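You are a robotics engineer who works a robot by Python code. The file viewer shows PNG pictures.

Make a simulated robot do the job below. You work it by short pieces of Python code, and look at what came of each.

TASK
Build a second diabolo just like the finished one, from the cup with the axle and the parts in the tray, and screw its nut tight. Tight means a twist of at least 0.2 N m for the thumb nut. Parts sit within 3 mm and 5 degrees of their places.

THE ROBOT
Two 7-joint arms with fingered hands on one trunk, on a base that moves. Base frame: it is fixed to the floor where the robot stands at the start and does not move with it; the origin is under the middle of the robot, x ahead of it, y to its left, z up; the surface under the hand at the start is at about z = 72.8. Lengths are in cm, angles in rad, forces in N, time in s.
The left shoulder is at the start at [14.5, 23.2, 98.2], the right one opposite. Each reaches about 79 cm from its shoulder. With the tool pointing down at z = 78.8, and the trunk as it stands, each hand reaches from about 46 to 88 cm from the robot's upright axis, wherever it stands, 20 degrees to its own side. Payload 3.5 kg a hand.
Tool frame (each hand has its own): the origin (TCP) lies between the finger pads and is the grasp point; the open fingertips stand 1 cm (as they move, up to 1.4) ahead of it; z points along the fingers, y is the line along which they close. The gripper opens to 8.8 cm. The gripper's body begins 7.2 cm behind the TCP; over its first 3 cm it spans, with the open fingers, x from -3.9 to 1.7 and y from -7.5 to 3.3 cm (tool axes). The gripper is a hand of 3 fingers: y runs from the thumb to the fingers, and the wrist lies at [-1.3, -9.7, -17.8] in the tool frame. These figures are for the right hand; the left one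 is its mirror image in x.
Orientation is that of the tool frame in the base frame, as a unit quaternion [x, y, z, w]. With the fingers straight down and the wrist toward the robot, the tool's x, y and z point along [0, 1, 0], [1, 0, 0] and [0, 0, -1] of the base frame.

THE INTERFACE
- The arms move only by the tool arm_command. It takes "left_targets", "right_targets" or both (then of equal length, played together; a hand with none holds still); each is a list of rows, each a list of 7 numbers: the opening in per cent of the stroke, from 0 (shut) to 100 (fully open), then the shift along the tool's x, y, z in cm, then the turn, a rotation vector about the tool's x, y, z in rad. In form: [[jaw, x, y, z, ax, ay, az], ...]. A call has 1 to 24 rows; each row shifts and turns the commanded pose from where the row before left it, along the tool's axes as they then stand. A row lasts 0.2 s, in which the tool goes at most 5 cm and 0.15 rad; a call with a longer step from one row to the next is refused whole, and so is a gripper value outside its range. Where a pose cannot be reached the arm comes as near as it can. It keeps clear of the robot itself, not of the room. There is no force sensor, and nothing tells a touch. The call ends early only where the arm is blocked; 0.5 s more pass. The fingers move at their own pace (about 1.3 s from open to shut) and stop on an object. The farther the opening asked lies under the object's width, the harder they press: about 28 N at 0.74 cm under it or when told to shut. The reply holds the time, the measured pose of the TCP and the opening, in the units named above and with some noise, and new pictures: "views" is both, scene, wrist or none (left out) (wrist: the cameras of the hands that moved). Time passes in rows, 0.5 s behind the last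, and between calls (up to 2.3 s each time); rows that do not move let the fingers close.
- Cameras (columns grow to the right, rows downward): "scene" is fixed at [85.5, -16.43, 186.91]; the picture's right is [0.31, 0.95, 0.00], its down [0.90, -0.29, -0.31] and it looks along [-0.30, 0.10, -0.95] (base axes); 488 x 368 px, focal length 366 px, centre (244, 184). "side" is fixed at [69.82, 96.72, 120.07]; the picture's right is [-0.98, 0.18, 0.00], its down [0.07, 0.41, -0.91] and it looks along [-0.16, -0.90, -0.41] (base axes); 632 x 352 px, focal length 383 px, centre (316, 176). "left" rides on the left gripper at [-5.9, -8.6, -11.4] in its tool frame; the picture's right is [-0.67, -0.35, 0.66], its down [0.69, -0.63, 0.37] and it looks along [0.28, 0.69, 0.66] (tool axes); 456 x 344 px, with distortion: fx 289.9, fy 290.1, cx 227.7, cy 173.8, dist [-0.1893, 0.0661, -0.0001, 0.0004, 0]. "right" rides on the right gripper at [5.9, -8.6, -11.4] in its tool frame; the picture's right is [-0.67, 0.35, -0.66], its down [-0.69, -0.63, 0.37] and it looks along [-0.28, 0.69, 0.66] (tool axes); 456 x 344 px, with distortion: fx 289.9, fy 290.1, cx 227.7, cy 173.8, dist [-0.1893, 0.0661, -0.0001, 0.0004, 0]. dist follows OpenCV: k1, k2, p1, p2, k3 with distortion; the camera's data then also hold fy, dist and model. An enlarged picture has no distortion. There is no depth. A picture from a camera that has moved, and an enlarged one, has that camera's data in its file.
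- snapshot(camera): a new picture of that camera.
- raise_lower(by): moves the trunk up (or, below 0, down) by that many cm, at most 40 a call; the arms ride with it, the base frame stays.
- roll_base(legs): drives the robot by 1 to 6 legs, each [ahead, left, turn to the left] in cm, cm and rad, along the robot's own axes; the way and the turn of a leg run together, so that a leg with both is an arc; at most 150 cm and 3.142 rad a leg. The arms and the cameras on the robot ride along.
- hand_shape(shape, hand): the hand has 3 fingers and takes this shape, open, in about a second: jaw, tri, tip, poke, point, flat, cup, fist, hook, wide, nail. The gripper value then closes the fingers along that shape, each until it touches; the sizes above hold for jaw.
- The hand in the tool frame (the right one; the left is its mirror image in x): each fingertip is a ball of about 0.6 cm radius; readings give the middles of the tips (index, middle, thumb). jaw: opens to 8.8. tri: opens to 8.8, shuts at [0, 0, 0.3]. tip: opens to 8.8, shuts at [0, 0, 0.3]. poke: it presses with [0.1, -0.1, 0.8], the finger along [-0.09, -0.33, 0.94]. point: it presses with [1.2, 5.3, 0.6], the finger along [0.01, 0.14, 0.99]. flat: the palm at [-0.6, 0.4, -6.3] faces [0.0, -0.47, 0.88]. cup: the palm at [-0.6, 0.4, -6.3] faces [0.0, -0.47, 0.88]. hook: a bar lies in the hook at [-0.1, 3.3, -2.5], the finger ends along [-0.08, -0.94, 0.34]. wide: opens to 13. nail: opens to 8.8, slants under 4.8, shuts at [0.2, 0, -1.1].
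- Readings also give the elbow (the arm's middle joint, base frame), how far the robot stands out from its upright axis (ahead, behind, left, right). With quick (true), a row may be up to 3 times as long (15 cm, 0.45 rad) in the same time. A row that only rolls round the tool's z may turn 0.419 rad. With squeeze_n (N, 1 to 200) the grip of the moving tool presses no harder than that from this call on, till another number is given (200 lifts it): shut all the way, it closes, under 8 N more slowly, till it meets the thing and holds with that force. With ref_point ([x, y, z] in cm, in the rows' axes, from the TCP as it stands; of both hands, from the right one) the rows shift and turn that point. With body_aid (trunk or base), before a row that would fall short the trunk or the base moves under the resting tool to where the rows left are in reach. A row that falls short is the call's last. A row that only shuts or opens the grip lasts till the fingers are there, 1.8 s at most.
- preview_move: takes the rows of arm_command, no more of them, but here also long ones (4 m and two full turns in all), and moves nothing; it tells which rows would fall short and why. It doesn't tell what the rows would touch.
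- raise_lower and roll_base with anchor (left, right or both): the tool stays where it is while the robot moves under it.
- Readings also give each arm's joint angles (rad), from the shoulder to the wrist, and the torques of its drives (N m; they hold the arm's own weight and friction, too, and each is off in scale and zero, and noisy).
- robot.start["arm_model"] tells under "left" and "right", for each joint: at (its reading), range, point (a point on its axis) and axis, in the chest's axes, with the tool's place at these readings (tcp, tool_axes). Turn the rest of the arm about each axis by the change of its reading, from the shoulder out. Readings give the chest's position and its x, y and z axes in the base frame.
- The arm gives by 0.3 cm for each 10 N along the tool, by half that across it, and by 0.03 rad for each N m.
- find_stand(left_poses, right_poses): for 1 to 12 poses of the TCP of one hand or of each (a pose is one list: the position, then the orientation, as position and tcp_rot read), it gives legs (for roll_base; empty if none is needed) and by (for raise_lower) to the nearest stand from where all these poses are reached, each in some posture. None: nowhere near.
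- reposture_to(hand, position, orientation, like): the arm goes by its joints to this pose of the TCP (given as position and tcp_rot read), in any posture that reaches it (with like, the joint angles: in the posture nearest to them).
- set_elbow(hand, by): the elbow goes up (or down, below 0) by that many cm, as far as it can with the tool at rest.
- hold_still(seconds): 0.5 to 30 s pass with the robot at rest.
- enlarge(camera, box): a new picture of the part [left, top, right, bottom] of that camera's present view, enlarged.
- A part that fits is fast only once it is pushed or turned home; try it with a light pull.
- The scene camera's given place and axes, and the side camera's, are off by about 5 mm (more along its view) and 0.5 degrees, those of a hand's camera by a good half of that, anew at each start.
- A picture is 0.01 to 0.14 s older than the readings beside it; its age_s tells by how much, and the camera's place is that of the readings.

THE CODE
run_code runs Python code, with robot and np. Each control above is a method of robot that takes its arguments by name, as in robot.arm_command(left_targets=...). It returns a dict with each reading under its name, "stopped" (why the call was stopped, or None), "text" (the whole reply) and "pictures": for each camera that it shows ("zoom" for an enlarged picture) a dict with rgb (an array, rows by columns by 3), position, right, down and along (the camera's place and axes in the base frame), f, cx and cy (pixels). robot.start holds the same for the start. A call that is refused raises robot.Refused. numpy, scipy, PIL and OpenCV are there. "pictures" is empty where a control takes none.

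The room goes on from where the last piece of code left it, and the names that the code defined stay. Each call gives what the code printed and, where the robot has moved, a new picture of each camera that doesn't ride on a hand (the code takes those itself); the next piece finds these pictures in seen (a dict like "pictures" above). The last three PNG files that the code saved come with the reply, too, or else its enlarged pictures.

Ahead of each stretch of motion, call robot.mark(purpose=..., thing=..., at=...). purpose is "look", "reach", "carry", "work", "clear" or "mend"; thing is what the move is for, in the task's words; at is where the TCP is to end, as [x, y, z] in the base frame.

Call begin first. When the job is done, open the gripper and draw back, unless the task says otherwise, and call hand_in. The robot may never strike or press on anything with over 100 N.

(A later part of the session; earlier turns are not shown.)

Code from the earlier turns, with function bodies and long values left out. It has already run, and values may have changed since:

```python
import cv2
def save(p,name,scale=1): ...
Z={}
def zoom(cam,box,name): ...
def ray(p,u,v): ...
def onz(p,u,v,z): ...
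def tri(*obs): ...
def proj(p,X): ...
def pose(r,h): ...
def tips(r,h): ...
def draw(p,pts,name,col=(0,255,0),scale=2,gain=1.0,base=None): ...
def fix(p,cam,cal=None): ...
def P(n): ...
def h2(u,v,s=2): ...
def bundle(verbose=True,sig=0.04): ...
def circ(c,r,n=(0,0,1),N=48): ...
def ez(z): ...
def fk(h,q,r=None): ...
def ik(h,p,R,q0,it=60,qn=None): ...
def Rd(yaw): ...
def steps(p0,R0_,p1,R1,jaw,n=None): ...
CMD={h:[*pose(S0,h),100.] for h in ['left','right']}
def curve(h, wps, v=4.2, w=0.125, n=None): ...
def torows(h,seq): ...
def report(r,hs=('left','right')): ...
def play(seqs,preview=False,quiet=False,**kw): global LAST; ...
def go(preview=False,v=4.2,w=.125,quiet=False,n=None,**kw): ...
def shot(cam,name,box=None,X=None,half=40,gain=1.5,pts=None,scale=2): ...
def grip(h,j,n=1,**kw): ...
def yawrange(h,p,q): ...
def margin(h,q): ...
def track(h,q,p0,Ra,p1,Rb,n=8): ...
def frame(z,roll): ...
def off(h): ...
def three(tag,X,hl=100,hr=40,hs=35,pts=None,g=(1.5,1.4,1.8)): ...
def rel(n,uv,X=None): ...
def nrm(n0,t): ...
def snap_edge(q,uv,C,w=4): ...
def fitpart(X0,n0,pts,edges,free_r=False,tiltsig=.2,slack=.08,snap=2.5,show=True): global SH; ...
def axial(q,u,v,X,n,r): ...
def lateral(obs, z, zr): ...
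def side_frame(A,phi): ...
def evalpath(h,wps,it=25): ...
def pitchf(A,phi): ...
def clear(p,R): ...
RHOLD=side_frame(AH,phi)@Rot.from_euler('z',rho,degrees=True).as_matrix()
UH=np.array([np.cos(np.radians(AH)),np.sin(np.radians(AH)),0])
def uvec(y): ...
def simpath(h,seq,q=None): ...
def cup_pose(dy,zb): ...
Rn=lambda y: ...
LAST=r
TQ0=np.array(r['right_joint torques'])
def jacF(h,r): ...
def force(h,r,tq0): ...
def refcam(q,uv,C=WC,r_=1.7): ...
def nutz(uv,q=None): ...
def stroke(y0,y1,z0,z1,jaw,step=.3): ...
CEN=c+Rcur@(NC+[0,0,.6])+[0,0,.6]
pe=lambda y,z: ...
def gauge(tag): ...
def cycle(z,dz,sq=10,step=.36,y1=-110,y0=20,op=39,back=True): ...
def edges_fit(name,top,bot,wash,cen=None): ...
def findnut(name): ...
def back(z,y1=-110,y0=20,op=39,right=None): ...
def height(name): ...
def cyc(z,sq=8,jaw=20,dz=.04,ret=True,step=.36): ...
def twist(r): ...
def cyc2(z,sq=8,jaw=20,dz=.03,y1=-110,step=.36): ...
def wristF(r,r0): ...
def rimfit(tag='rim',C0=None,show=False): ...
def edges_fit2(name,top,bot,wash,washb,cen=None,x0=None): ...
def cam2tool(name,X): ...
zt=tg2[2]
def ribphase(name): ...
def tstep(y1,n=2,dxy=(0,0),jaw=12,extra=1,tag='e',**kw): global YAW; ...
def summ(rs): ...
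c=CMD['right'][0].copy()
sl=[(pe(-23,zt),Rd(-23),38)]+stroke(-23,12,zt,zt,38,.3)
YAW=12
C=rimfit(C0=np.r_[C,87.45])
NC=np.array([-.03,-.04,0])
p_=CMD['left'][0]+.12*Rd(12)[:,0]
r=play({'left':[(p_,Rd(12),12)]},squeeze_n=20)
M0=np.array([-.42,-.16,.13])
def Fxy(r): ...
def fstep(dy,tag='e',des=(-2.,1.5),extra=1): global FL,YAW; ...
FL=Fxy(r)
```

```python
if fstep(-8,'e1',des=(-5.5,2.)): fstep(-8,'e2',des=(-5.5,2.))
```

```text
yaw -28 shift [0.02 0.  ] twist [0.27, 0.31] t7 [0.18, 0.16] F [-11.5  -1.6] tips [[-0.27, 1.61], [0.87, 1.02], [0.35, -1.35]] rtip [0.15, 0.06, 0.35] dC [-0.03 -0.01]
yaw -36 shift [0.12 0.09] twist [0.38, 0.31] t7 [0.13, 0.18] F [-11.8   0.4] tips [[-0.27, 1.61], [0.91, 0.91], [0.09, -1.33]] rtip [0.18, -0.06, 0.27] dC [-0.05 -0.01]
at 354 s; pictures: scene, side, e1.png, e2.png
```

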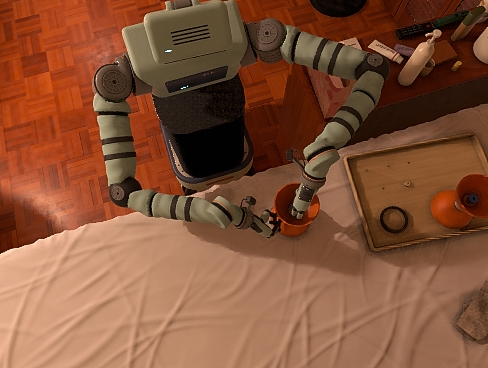

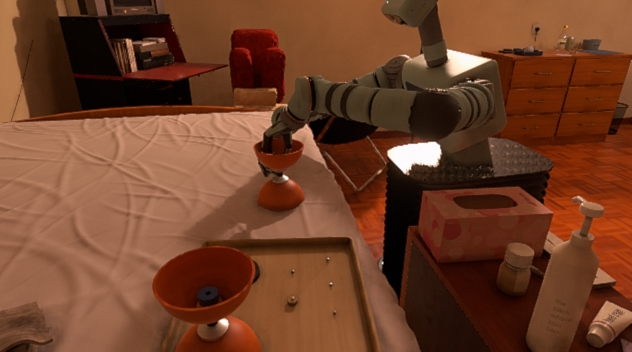

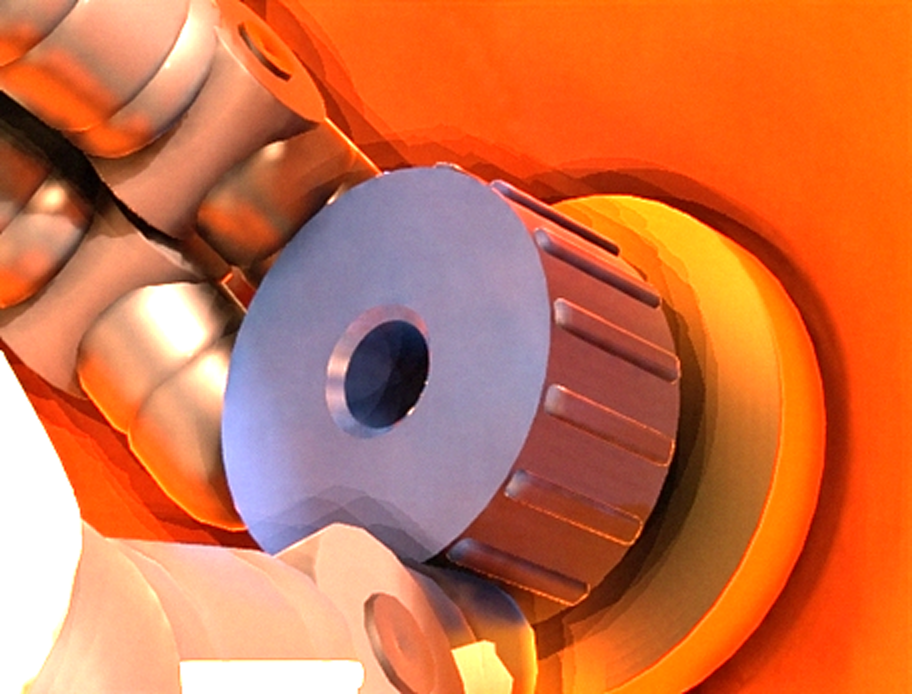

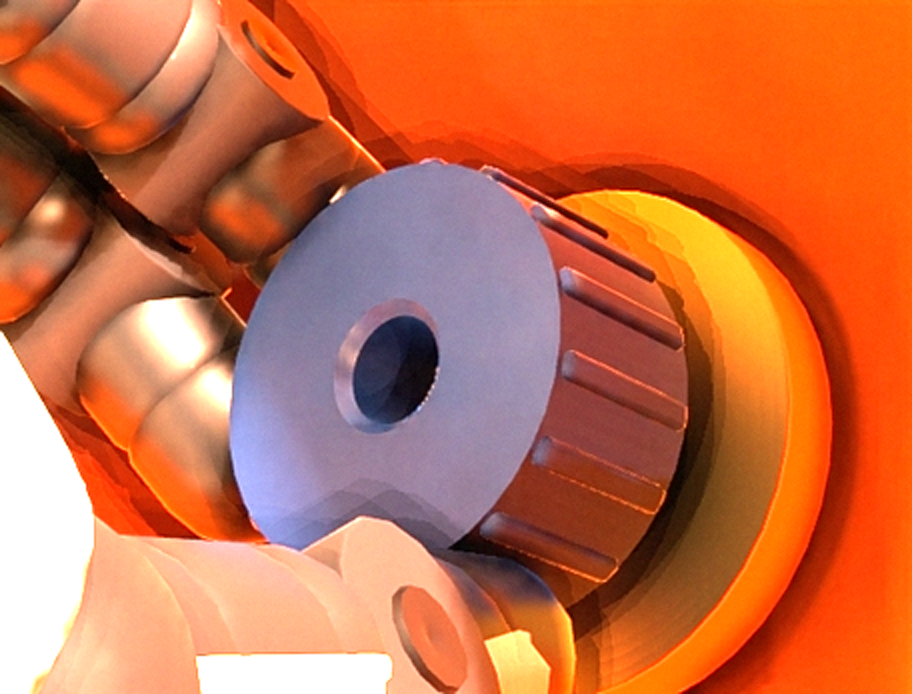

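```python
r=play({'left':[(CMD['left'][0],CMD['left'][1],38)]});print(summ([r]),force('right',r,TQ0))
C=rimfit(C0=np.r_[C,87.45]);print(C)
shot('left','s',box=[190,170,290,250],gain=3);
```

```text
t 354.9 stopped None
left [63.95  5.97 83.87] err [-0.077  0.149 -0.026] rot [0.   0.   0.51] gap 3.34 tips [[-0.43, 2.32, 0.38], [1.0, 2.28, 0.34], [-0.03, -2.39, 0.25]] elbow [38.39, 34.79, 101.92] q [1.763, 1.302, -1.237, 1.871, 1.74, -1.11, 0.74] tq [10.35, 2.82, 4.51, -0.69, 0.0, 0.4, 0.0]
('twist', array([0.07]), 't7', [0.0], 'M', array([-0.44, -0.16,  0.13])) [ -0.636   6.559 -22.462]
[63.867  5.754]
at 355 s; pictures: scene, side, s.png
```

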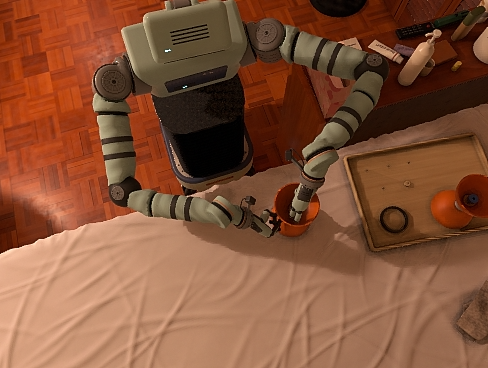

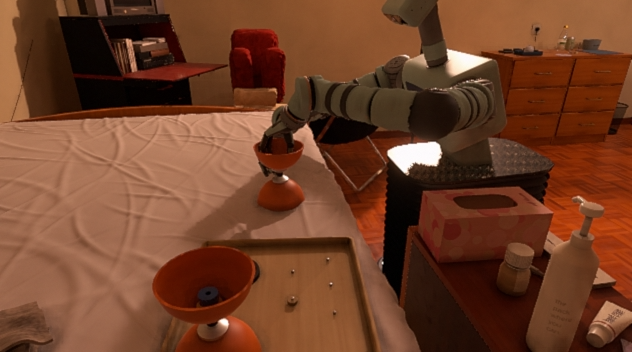

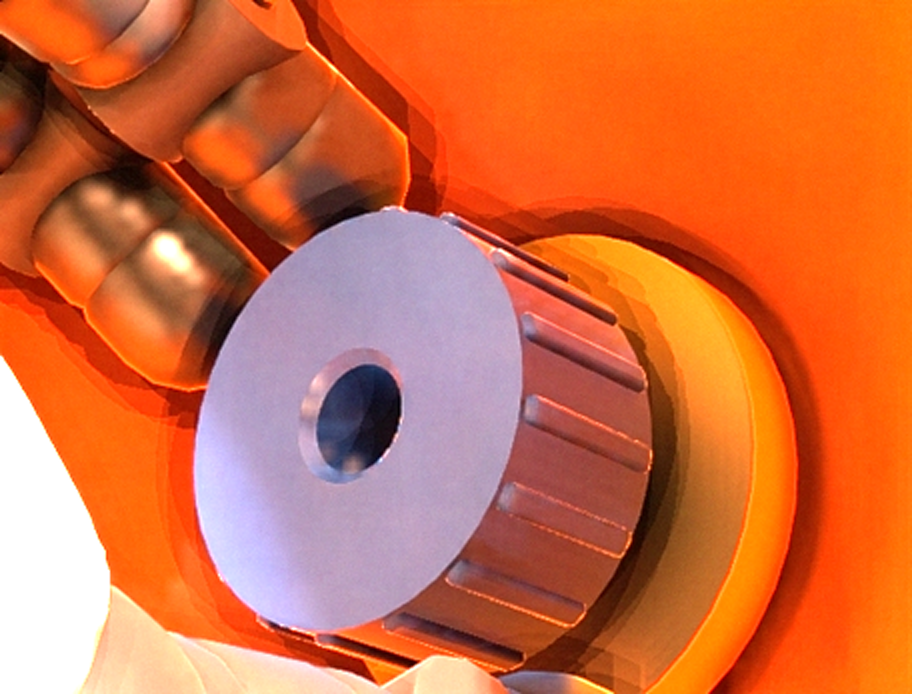

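```python
def nutuv(name):
    im=cv2.GaussianBlur(np.asarray(Z[name]['rgb']).astype(float),(0,0),1.0);m=(im[...,2]/(im[...,0]+3)>.72).astype(np.uint8)
    m=cv2.morphologyEx(m,cv2.MORPH_OPEN,np.ones((9,9),np.uint8));n_,lab,st,cen=cv2.connectedComponentsWithStats(m);k=1+np.argmax(st[1:,4]);ys,xs=np.nonzero(lab==k)
    u=np.percentile(xs,.1)*2;s=np.percentile(xs*.6+ys*.8,.1)*2
    return np.array([u,(s-.6*u)/.8])
print([(nutuv(n),t) for n,t in (('s',(351,415)),('e1',(378,370)),('e2',(387,365)))])
OFFUV=np.array([351,415.])-nutuv('s');AI=np.linalg.inv(np.array([[-88,-65],[89,-85.]]))
def nutxy(name): return AI@(nutuv(name)+OFFUV-np.array([333,446.]))
print(nutxy('s'),nutxy('e1'),nutxy('e2'))
NC=np.array([.03,-.06,0]);p_=CMD['left'][0]+Rd(-36)@np.array([-.25,.22,0]);CEN[:2]=(p_+Rd(-36)@NC)[:2]
r=play({'left':[(pe(-29,zt),Rd(-29),38)]+stroke(-29,12,zt,zt,38,.3)});YAW=12
shot('left','s',box=[190,170,290,250],gain=3);print(nutxy('s'))
```

```text
[(array([196., 326.]), (351, 415)), (array([222. , 284.5]), (378, 370)), (array([230., 280.]), (387, 365))]
[-0.267  0.085] [-0.637  0.186] [-0.711  0.162]
t 356.4 stopped None
left [64.05  5.6  83.85] err [-0.042  0.067 -0.046] rot [ 0.2  -0.31  0.5 ] gap 3.36 tips [[-0.43, 2.32, 0.38], [1.0, 2.28, 0.34], [-0.03, -2.39, 0.25]] elbow [41.52, 30.34, 104.83] q [1.965, 1.157, -1.435, 1.953, 1.595, -1.665, 2.037] tq [10.43, 1.95, 3.86, -0.82, -0.56, 0.08, 0.0]
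[ 0.165 -0.069]
at 356 s; pictures: scene, side, s.png
```

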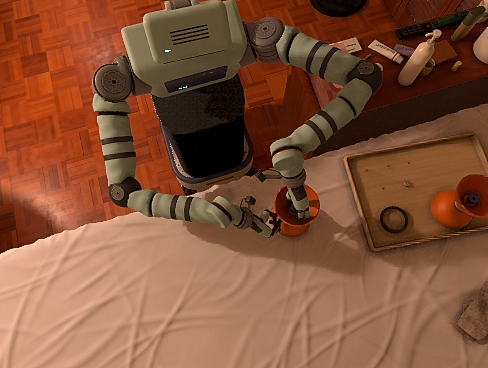

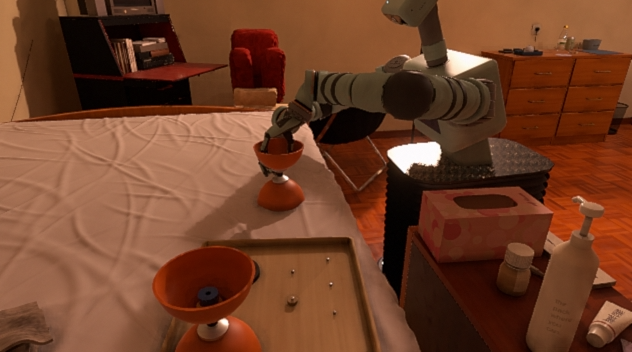

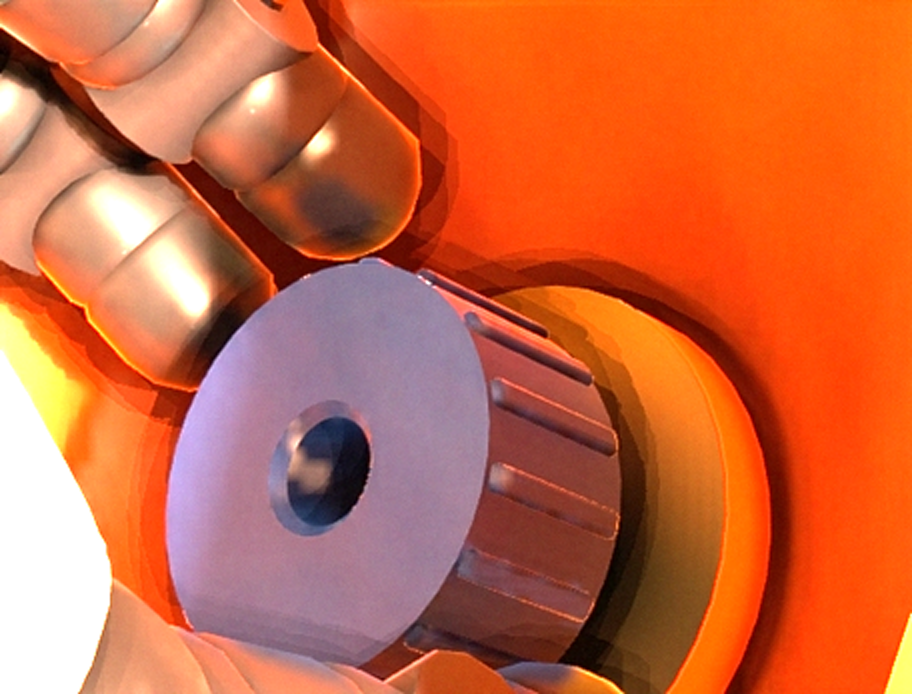

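```python
CEN[:2]+=(Rd(12)@np.array([.19,.02,0]))[:2]
r=play({'left':[(pe(12,zt),Rd(12),38)]},quiet=True)
r=play({'left':[(pe(12,zt),Rd(12),12)]},squeeze_n=20,quiet=True);FL=Fxy(r)
shot('left','s',box=[190,170,290,250],gain=3);XY=nutxy('s');print(summ([r]),FL,XY,r['left_fingertips'])
def istep(dy,tag='e',extra=1):
    global YAW,FL,XY
    d=np.clip([.7*XY[0],-.02*(FL[1]-2.5)],-.12,.12);dxy=(Rd(YAW)[:2,:2]@d);y0=YAW;c0=CEN[:2].copy();seq=[];n=max(1,int(np.ceil(abs(dy)/3)))
    for k in range(1,n+1):
        y=y0+dy*k/n;CEN[:2]=c0+dxy*k/n;seq.append((pe(y,zt),Rd(y),12))
    r=play({'left':seq},quiet=True);YAW=y0+dy;rs=[r]+[robot.hold_still(seconds=.5) for k in range(extra)]
    FL=np.mean([Fxy(x) for x in rs],0);Cn=rimfit(C0=np.r_[C,87.45]);shot('left',tag,box=[190,170,290,250],gain=3);XY=nutxy(tag)
    t7=np.mean([x['left_joint torques'][6] for x in rs])
    print('yaw',YAW,'shift',d.round(2),'XY',XY.round(2),'twist',[round(twist(x),2) for x in rs],'T',round(-(t7+.026*FL[0]-.015-.007*FL[1])/.8,2),'F',FL.round(1),'tips',[t[:2] for t in rs[-1]['left_fingertips']],'dC',(Cn-C).round(2))
    return np.linalg.norm(Cn-C)<.12
if istep(-9,'e1',extra=0): istep(-9,'e2')
```

```text
('twist', array([0.08]), 't7', [0.05], 'M', array([-0.99, -0.33,  0.19])) [-0.97   3.176] [-0.032  0.013] [[-0.49, 1.47, 0.36], [0.91, 1.18, 0.36], [-0.11, -1.75, 0.29]]
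yaw 3 shift [-0.02 -0.01] XY [-0.06  0.02] twist [0.15] T 0.08 F [-1.   4.7] tips [[-0.57, 1.41], [0.97, 1.18], [-0.08, -1.65]] dC [0. 0.]
yaw -6 shift [-0.04 -0.04] XY [-0.04  0.05] twist [0.32, 0.24] T 0.19 F [-2.6  6.7] tips [[-0.41, 1.49], [0.97, 1.18], [-0.2, -1.57]] dC [0.   0.01]
at 362 s; pictures: scene, side, s.png, e1.png, e2.png
```

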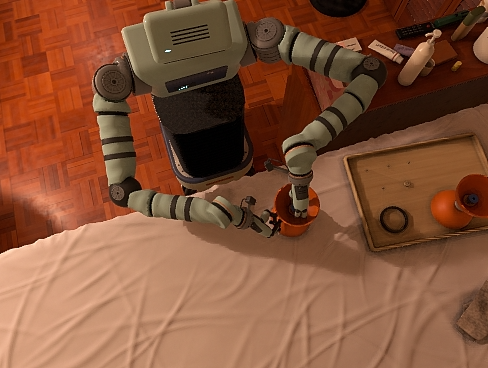

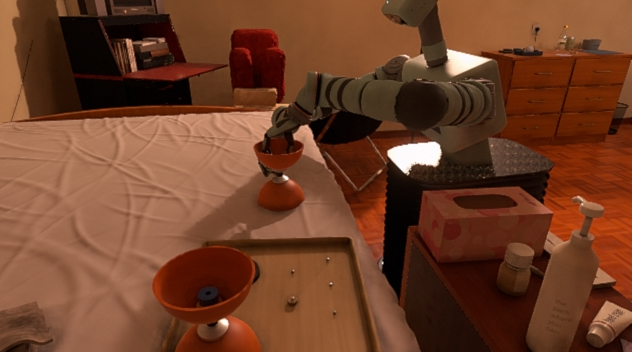

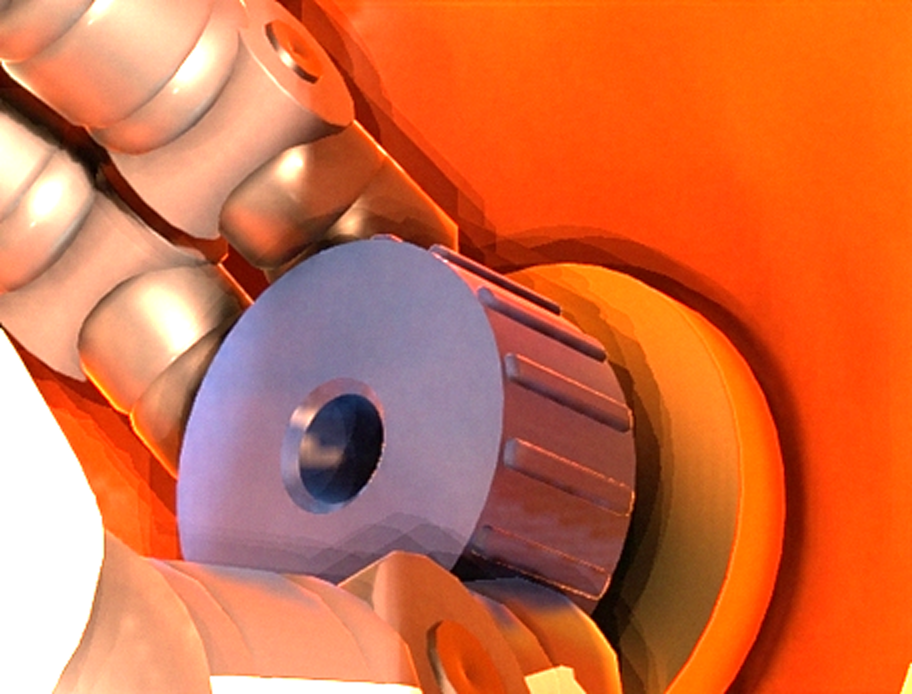

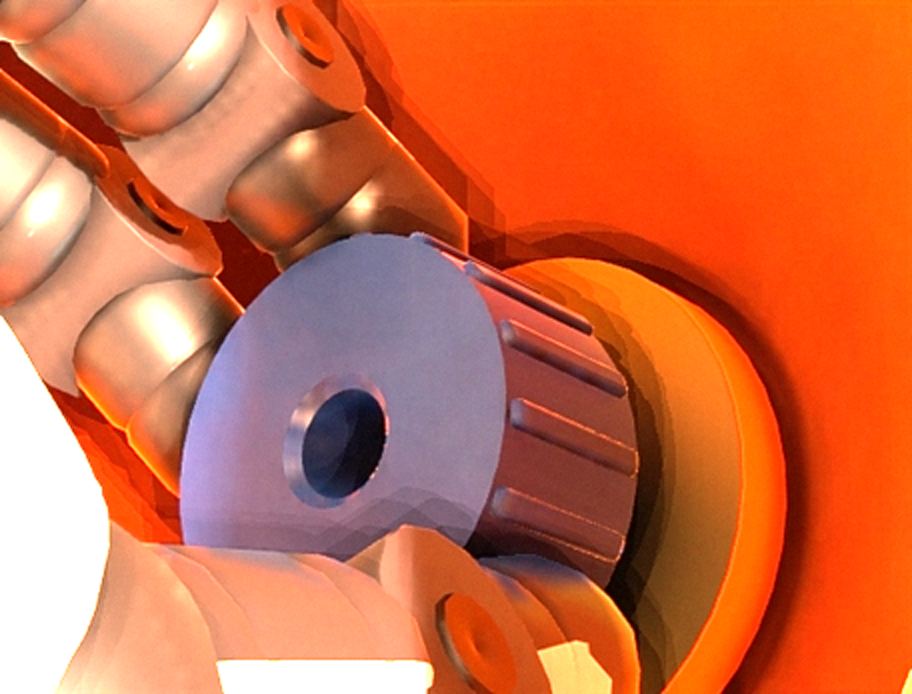

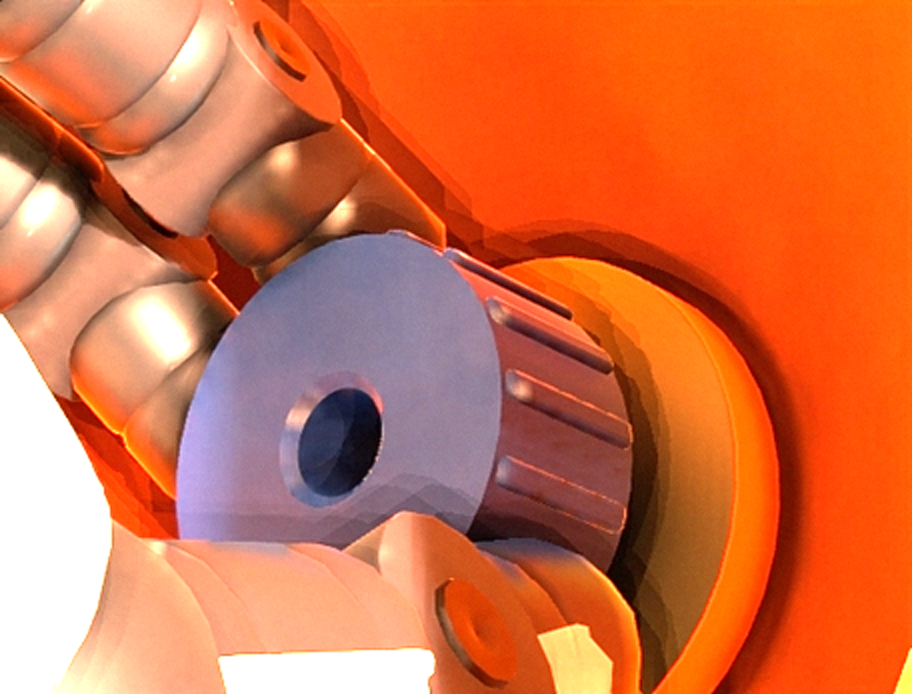

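```python
if istep(-7,'e1'):
    if istep(-7,'e2'): istep(-7,'e3')
```

```text
yaw -13 shift [-0.03 -0.08] XY [0.   0.09] twist [0.33, 0.42] T 0.3 F [-3.4  1. ] tips [[-0.41, 1.49], [0.97, 1.18], [-0.2, -1.57]] dC [0.01 0.01]
yaw -20 shift [0.   0.03] XY [-0.02 -1.6 ] twist [0.35, 0.15] T 0.18 F [-2.7  2.4] tips [[-0.43, 1.24], [1.0, 0.95], [0.93, -1.3]] dC [-1.14  0.29]
at 365 s; pictures: scene, side, e1.png, e2.png
```

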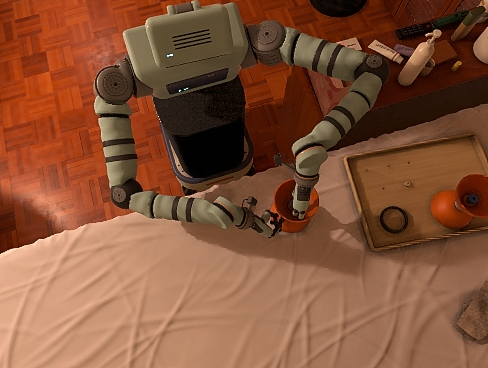

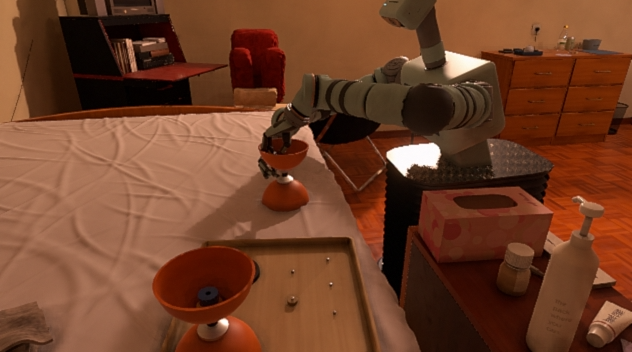

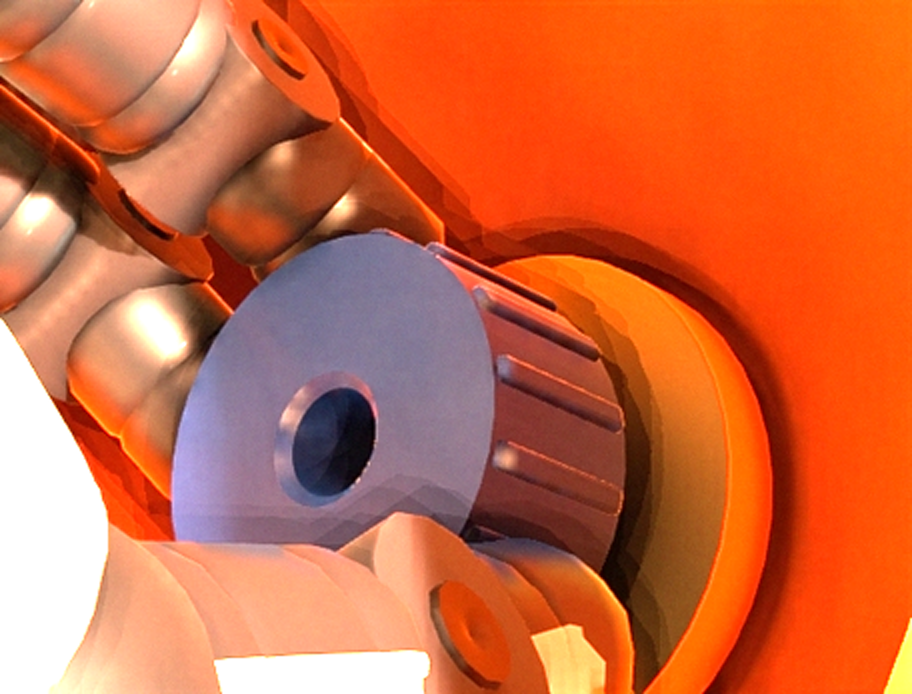

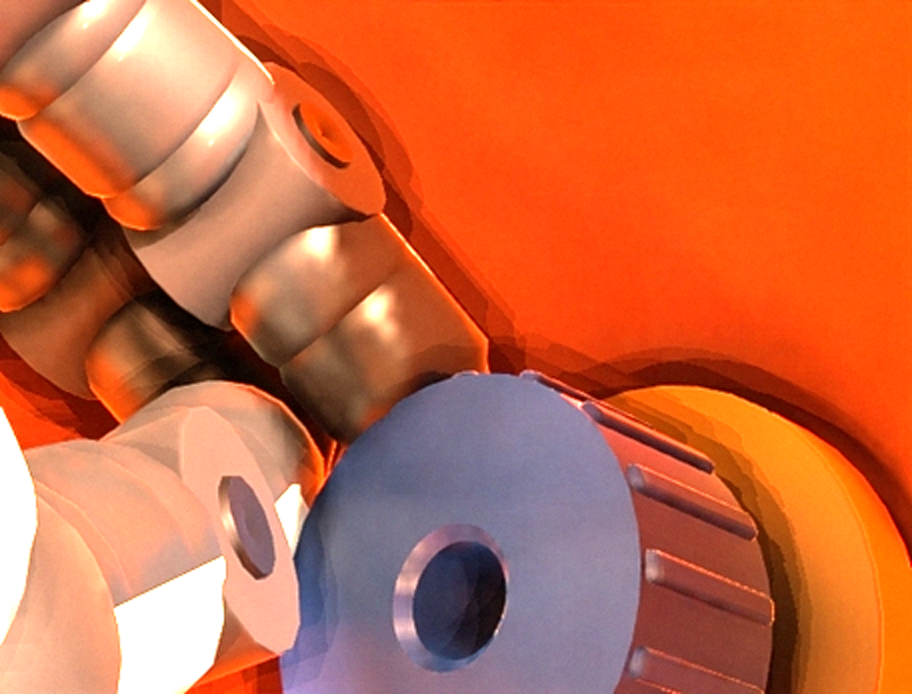

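```python
Cn=rimfit(C0=np.r_[62.5,6.1,87.45]);print(Cn)
pts=np.vstack([circ(np.r_[Cn,87.45],6.4),circ(np.r_[Cn,72.4],6.4)])
shot('side','a2',X=np.r_[Cn,80],half=76,gain=1.8,pts=pts)
shot('scene','a3',X=np.r_[Cn,81],half=40,gain=1.8,pts=pts)
shot('left','a1',gain=1.8)
print(force('right',LAST,TQ0),LAST['right_fingertips'],pose(LAST,'left')[0],LAST['left_finger_gap'])
```

```text
[62.728  6.042]
[ -2.563   5.458 -18.912] [[0.22, 0.12, 0.11], [-0.79, -0.29, -4.01], [0.59, -0.12, -3.46]] [64.06  5.69 83.86] 1.61
at 365 s; pictures: a2.png, a3.png, a1.png
```

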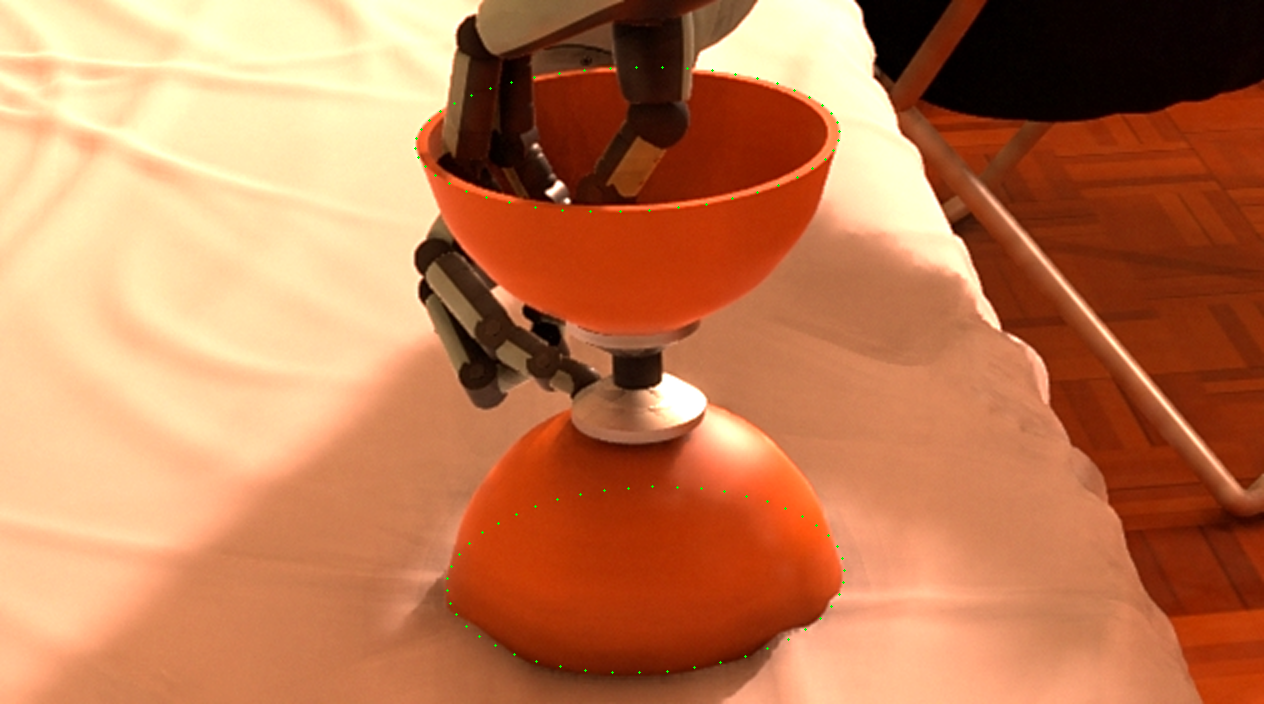

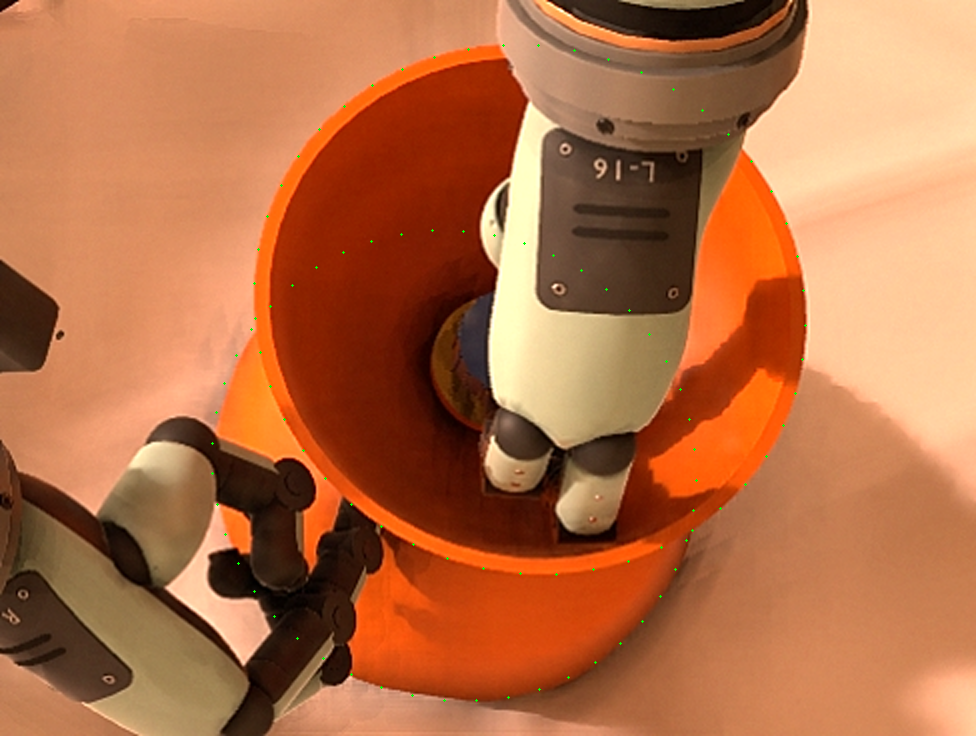

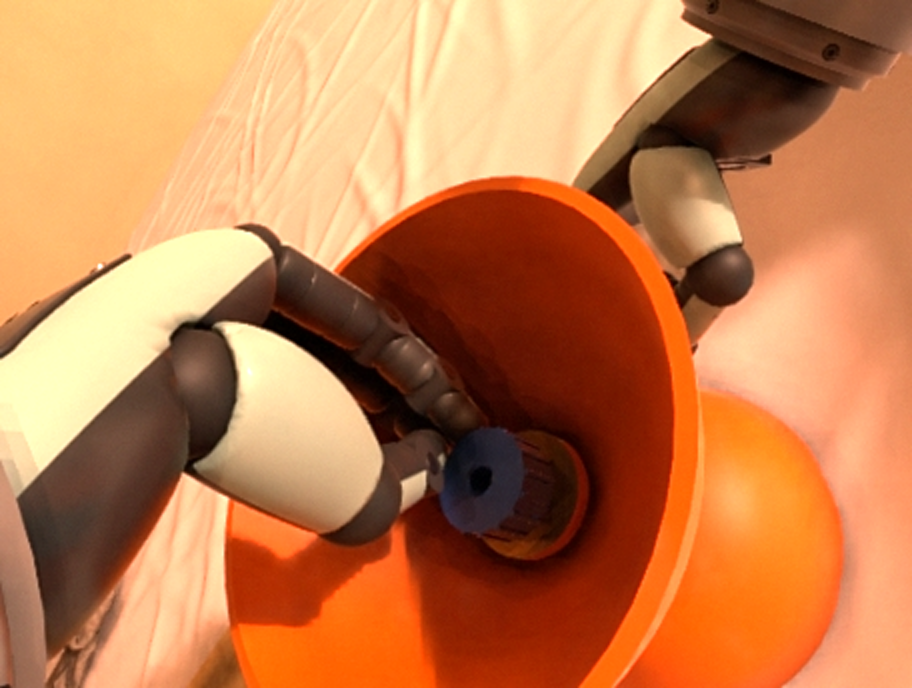

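```python
c,Rl,_=CMD['left'];robot.mark(purpose='clear',thing='thumb nut',at=[62.9,6.0,90.0])
u=np.r_[Cn+[.2,0],0]-np.r_[c[:2],0]
seq=[(c+[0,0,.5],Rl,18),(c+[0,0,1.2],Rl,19),(c+u*.2+[0,0,2.0],Rl,20),(c+u*.7+[0,0,3.2],Rl,24),(c+u+[0,0,4.6],Rl,34),(c+u+[0,0,5.8],Rl,45)]
r=play({'left':seq},squeeze_n=6)
C=rimfit(C0=np.r_[Cn,87.45]);print(C,force('right',r,TQ0))
shot('left','b2',X=np.r_[C,83.6],half=50,gain=2.6)
shot('side','a2',X=np.r_[C,80],half=76,gain=1.8);
```

```text
t 367.7 stopped None
left [62.87  5.95 89.7 ] err [-0.058 -0.092  0.004] rot [0.   0.   0.21] gap 3.87 tips [[-0.53, 2.61, 0.34], [0.89, 2.68, 0.36], [-0.03, -2.59, 0.25]] elbow [37.62, 34.19, 105.83] q [1.976, 1.34, -1.279, 1.962, 1.773, -1.354, 1.206] tq [9.74, 1.58, 3.87, -1.45, -0.29, 0.37, 0.03]
[62.399  6.122] [ 1.506  3.657 -5.437]
at 368 s; pictures: scene, side, b2.png, a2.png
```

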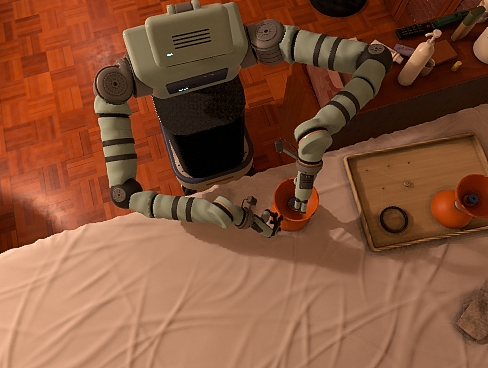

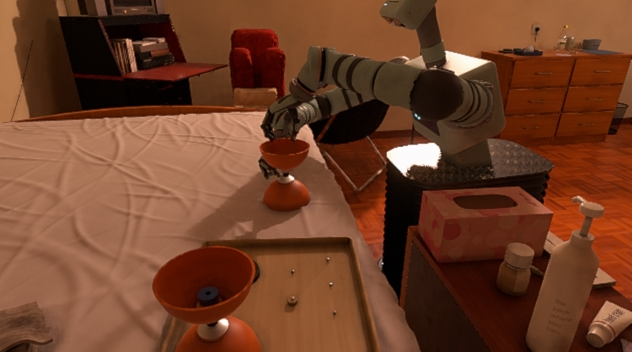

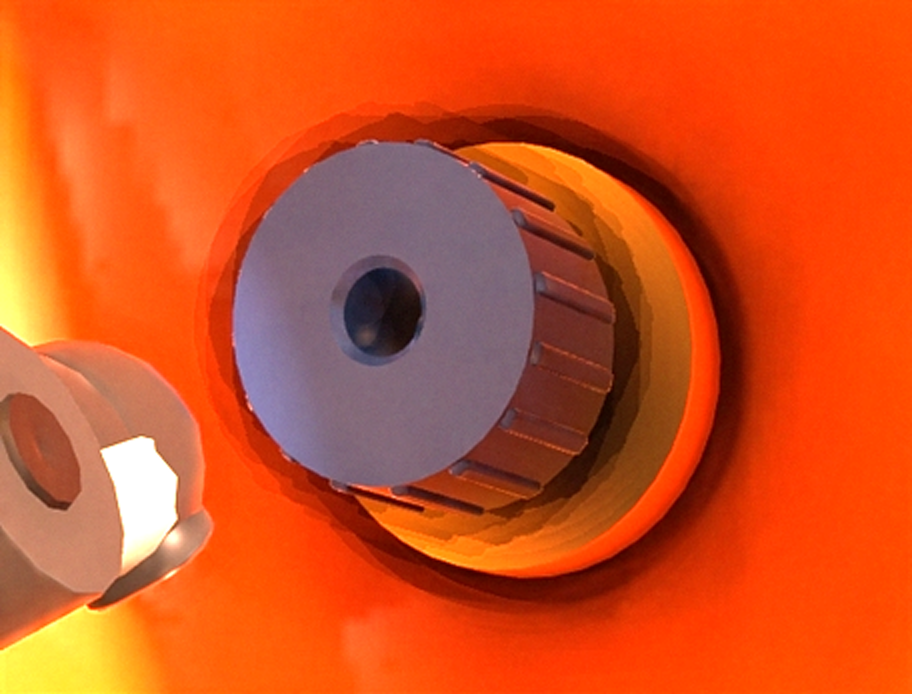

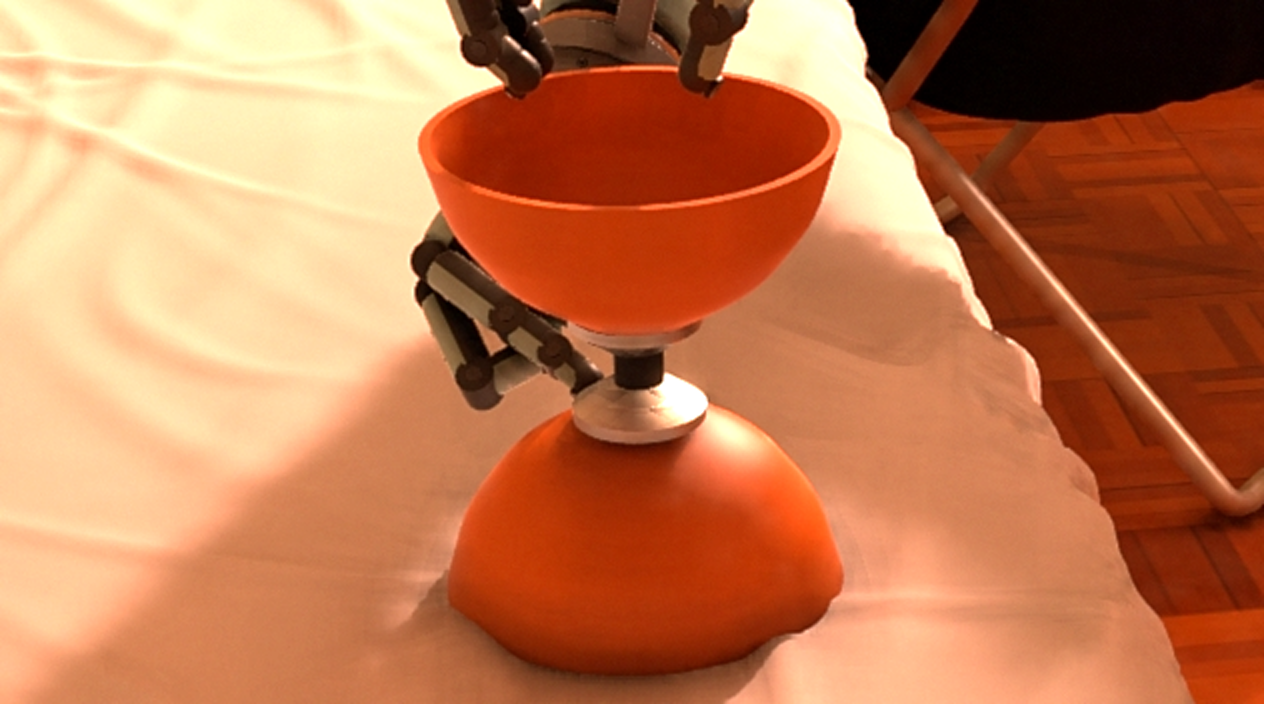

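```python
c=CMD['right'][0].copy()
wr=[(c+[.1,-.3,1.1],RHOLD,100),(c-7*UH+[0,0,2.],RHOLD,100),(np.array([64,-17,85.]),RHOLD,100)]
wl=[(np.array([62.3,7.5,92.5]),Rd(-18),55),(np.array([59,15,95.]),Rd(-10),80),(np.array([56,23,95.]),Rd(0),100)]
el,er=evalpath('left',wl),evalpath('right',wr);print(el,er)
print(simpath('left',curve('left',wl))[0]);print(simpath('right',curve('right',wr))[0])
```

```text
(0.41, 1.38, 1.3, 0.12, 106, [2.0, 1.9, -1.2, 2.1, 2.0, -1.5, 1.2]) (0.73, 0.81, 2.2, 0.13, 87, [1.4, 1.1, -0.9, 1.7, -1.6, 0.9, -2.2])
[([38.0, 34.0, 106.0], 0.58, 0.0), ([36.0, 35.0, 107.0], 0.56, 0.0), ([34.0, 37.0, 107.0], 0.52, 0.0), ([30.0, 39.0, 107.0], 0.47, 0.0), ([27.0, 40.0, 107.0], 0.43, 0.0), ([25.0, 41.0, 107.0], 0.42, 0.0), ([24.0, 41.0, 107.0], 0.41, 0.0)]
[([45.0, -39.0, 87.0], 0.73, 0.0), ([45.0, -41.0, 87.0], 0.81, 0.0), ([44.0, -44.0, 88.0], 0.94, 0.0), ([44.0, -46.0, 89.0], 0.94, 0.0), ([43.0, -49.0, 90.0], 0.88, 0.0), ([41.0, -51.0, 91.0], 0.84, 0.0), ([40.0, -53.0, 92.0], 0.81, 0.0), ([39.0, -54.0, 93.0], 0.78, 0.0)]
at 368 s; pictures: none, as the robot has not moved
```

```python
robot.mark(purpose='clear',thing='second diabolo',at=[64,-17,85])
r=go(left=wl,right=wr)
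r=robot.hand_shape(shape='jaw',hand='right');LAST=r;CMD['right'][2]=100;report(r,['right'])
C=rimfit(C0=np.r_[C,87.45]);print(C)
shot('side','a2',X=np.r_[C,80],half=76,gain=1.8)
shot('side','a3',X=np.array([77.4,55.1,81.]),half=130,gain=1.8)
shot('scene','a4',X=np.r_[C,84],half=30,gain=2.2);
```

```text
t 369.8 stopped None
left [55.76 23.11 94.96] err [-0.24  0.11 -0.04] rot [0. 0. 0.] gap 8.77 tips [[-0.47, 4.89, 0.16], [1.06, 5.01, 0.44], [0.04, -4.91, 0.24]] elbow [22.93, 41.71, 107.47] q [1.993, 1.883, -1.222, 2.122, 1.993, -1.485, 1.213] tq [5.8, 0.22, 3.72, -2.04, -0.15, 0.26, 0.08]
right [ 63.88 -17.15  85.08] err [-0.12 -0.15  0.08] rot [-0.23 -0.12  0.08] gap 0.01 tips [[0.21, 0.06, 0.34], [-0.79, -0.29, -4.01], [0.49, -0.26, -3.52]] elbow [39.07, -53.91, 90.62] q [1.318, 1.093, -0.747, 1.763, -1.721, 0.96, -2.19] tq [12.73, 6.95, 6.54, 0.97, 0.21, -0.26, -0.04]
t 370.7 stopped None
right [ 63.86 -17.14  85.11] err [-0.14 -0.14  0.11] rot [-0.17 -0.14  0.15] gap 7.69 tips [[0.56, 4.47, 0.48], [-0.84, 4.09, 0.31], [0.03, -4.54, 0.3]] elbow [39.07, -53.91, 90.62] q [1.318, 1.093, -0.747, 1.763, -1.719, 0.962, -2.192] tq [12.32, 6.53, 6.49, 0.79, 0.17, -0.35, -0.01]
[62.399  6.13 ]
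at 371 s; pictures: scene, side, a2.png, a3.png, a4.png
```

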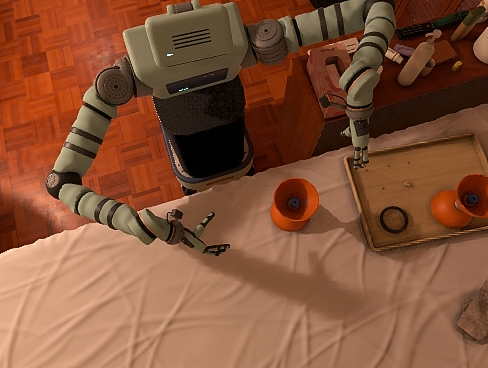

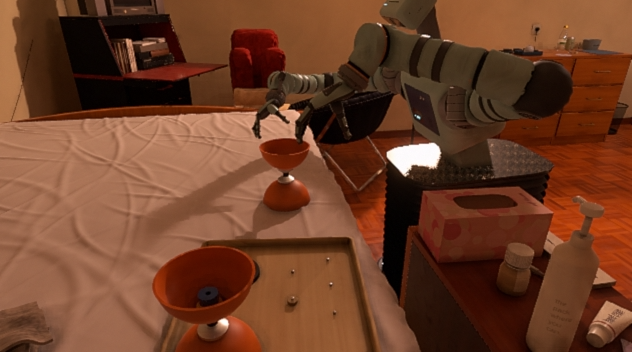

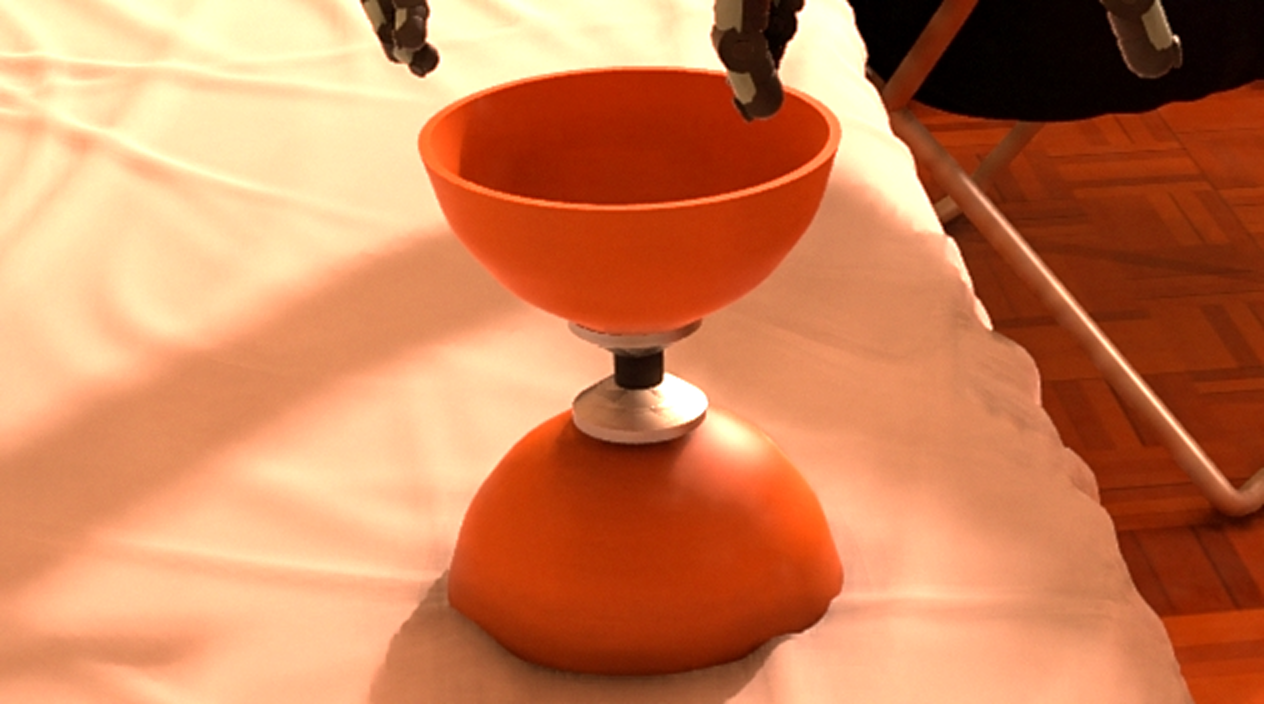

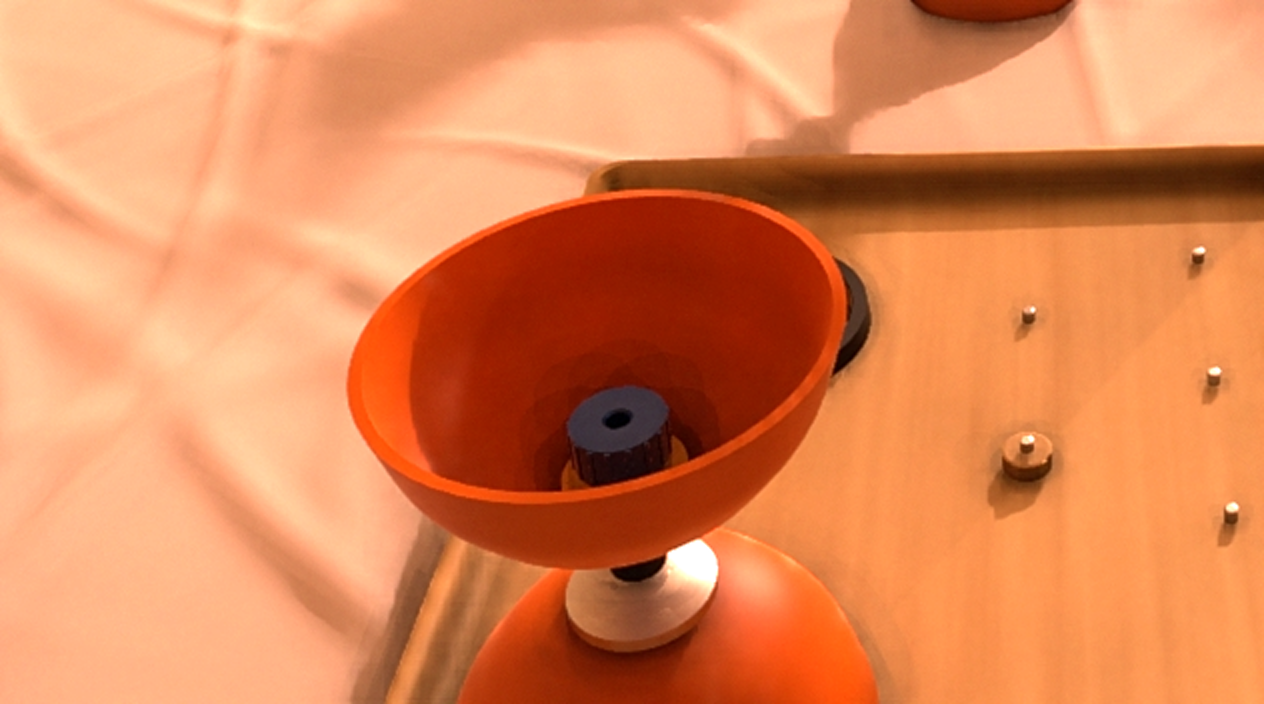

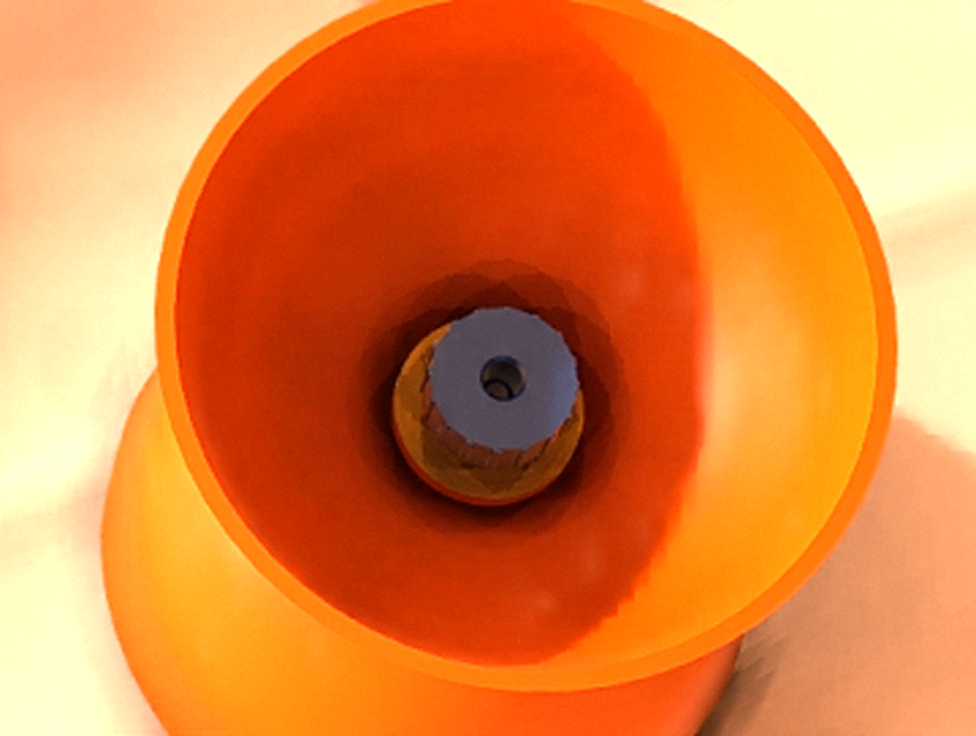

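Request:
hand_in()

```text
Handed in.
```

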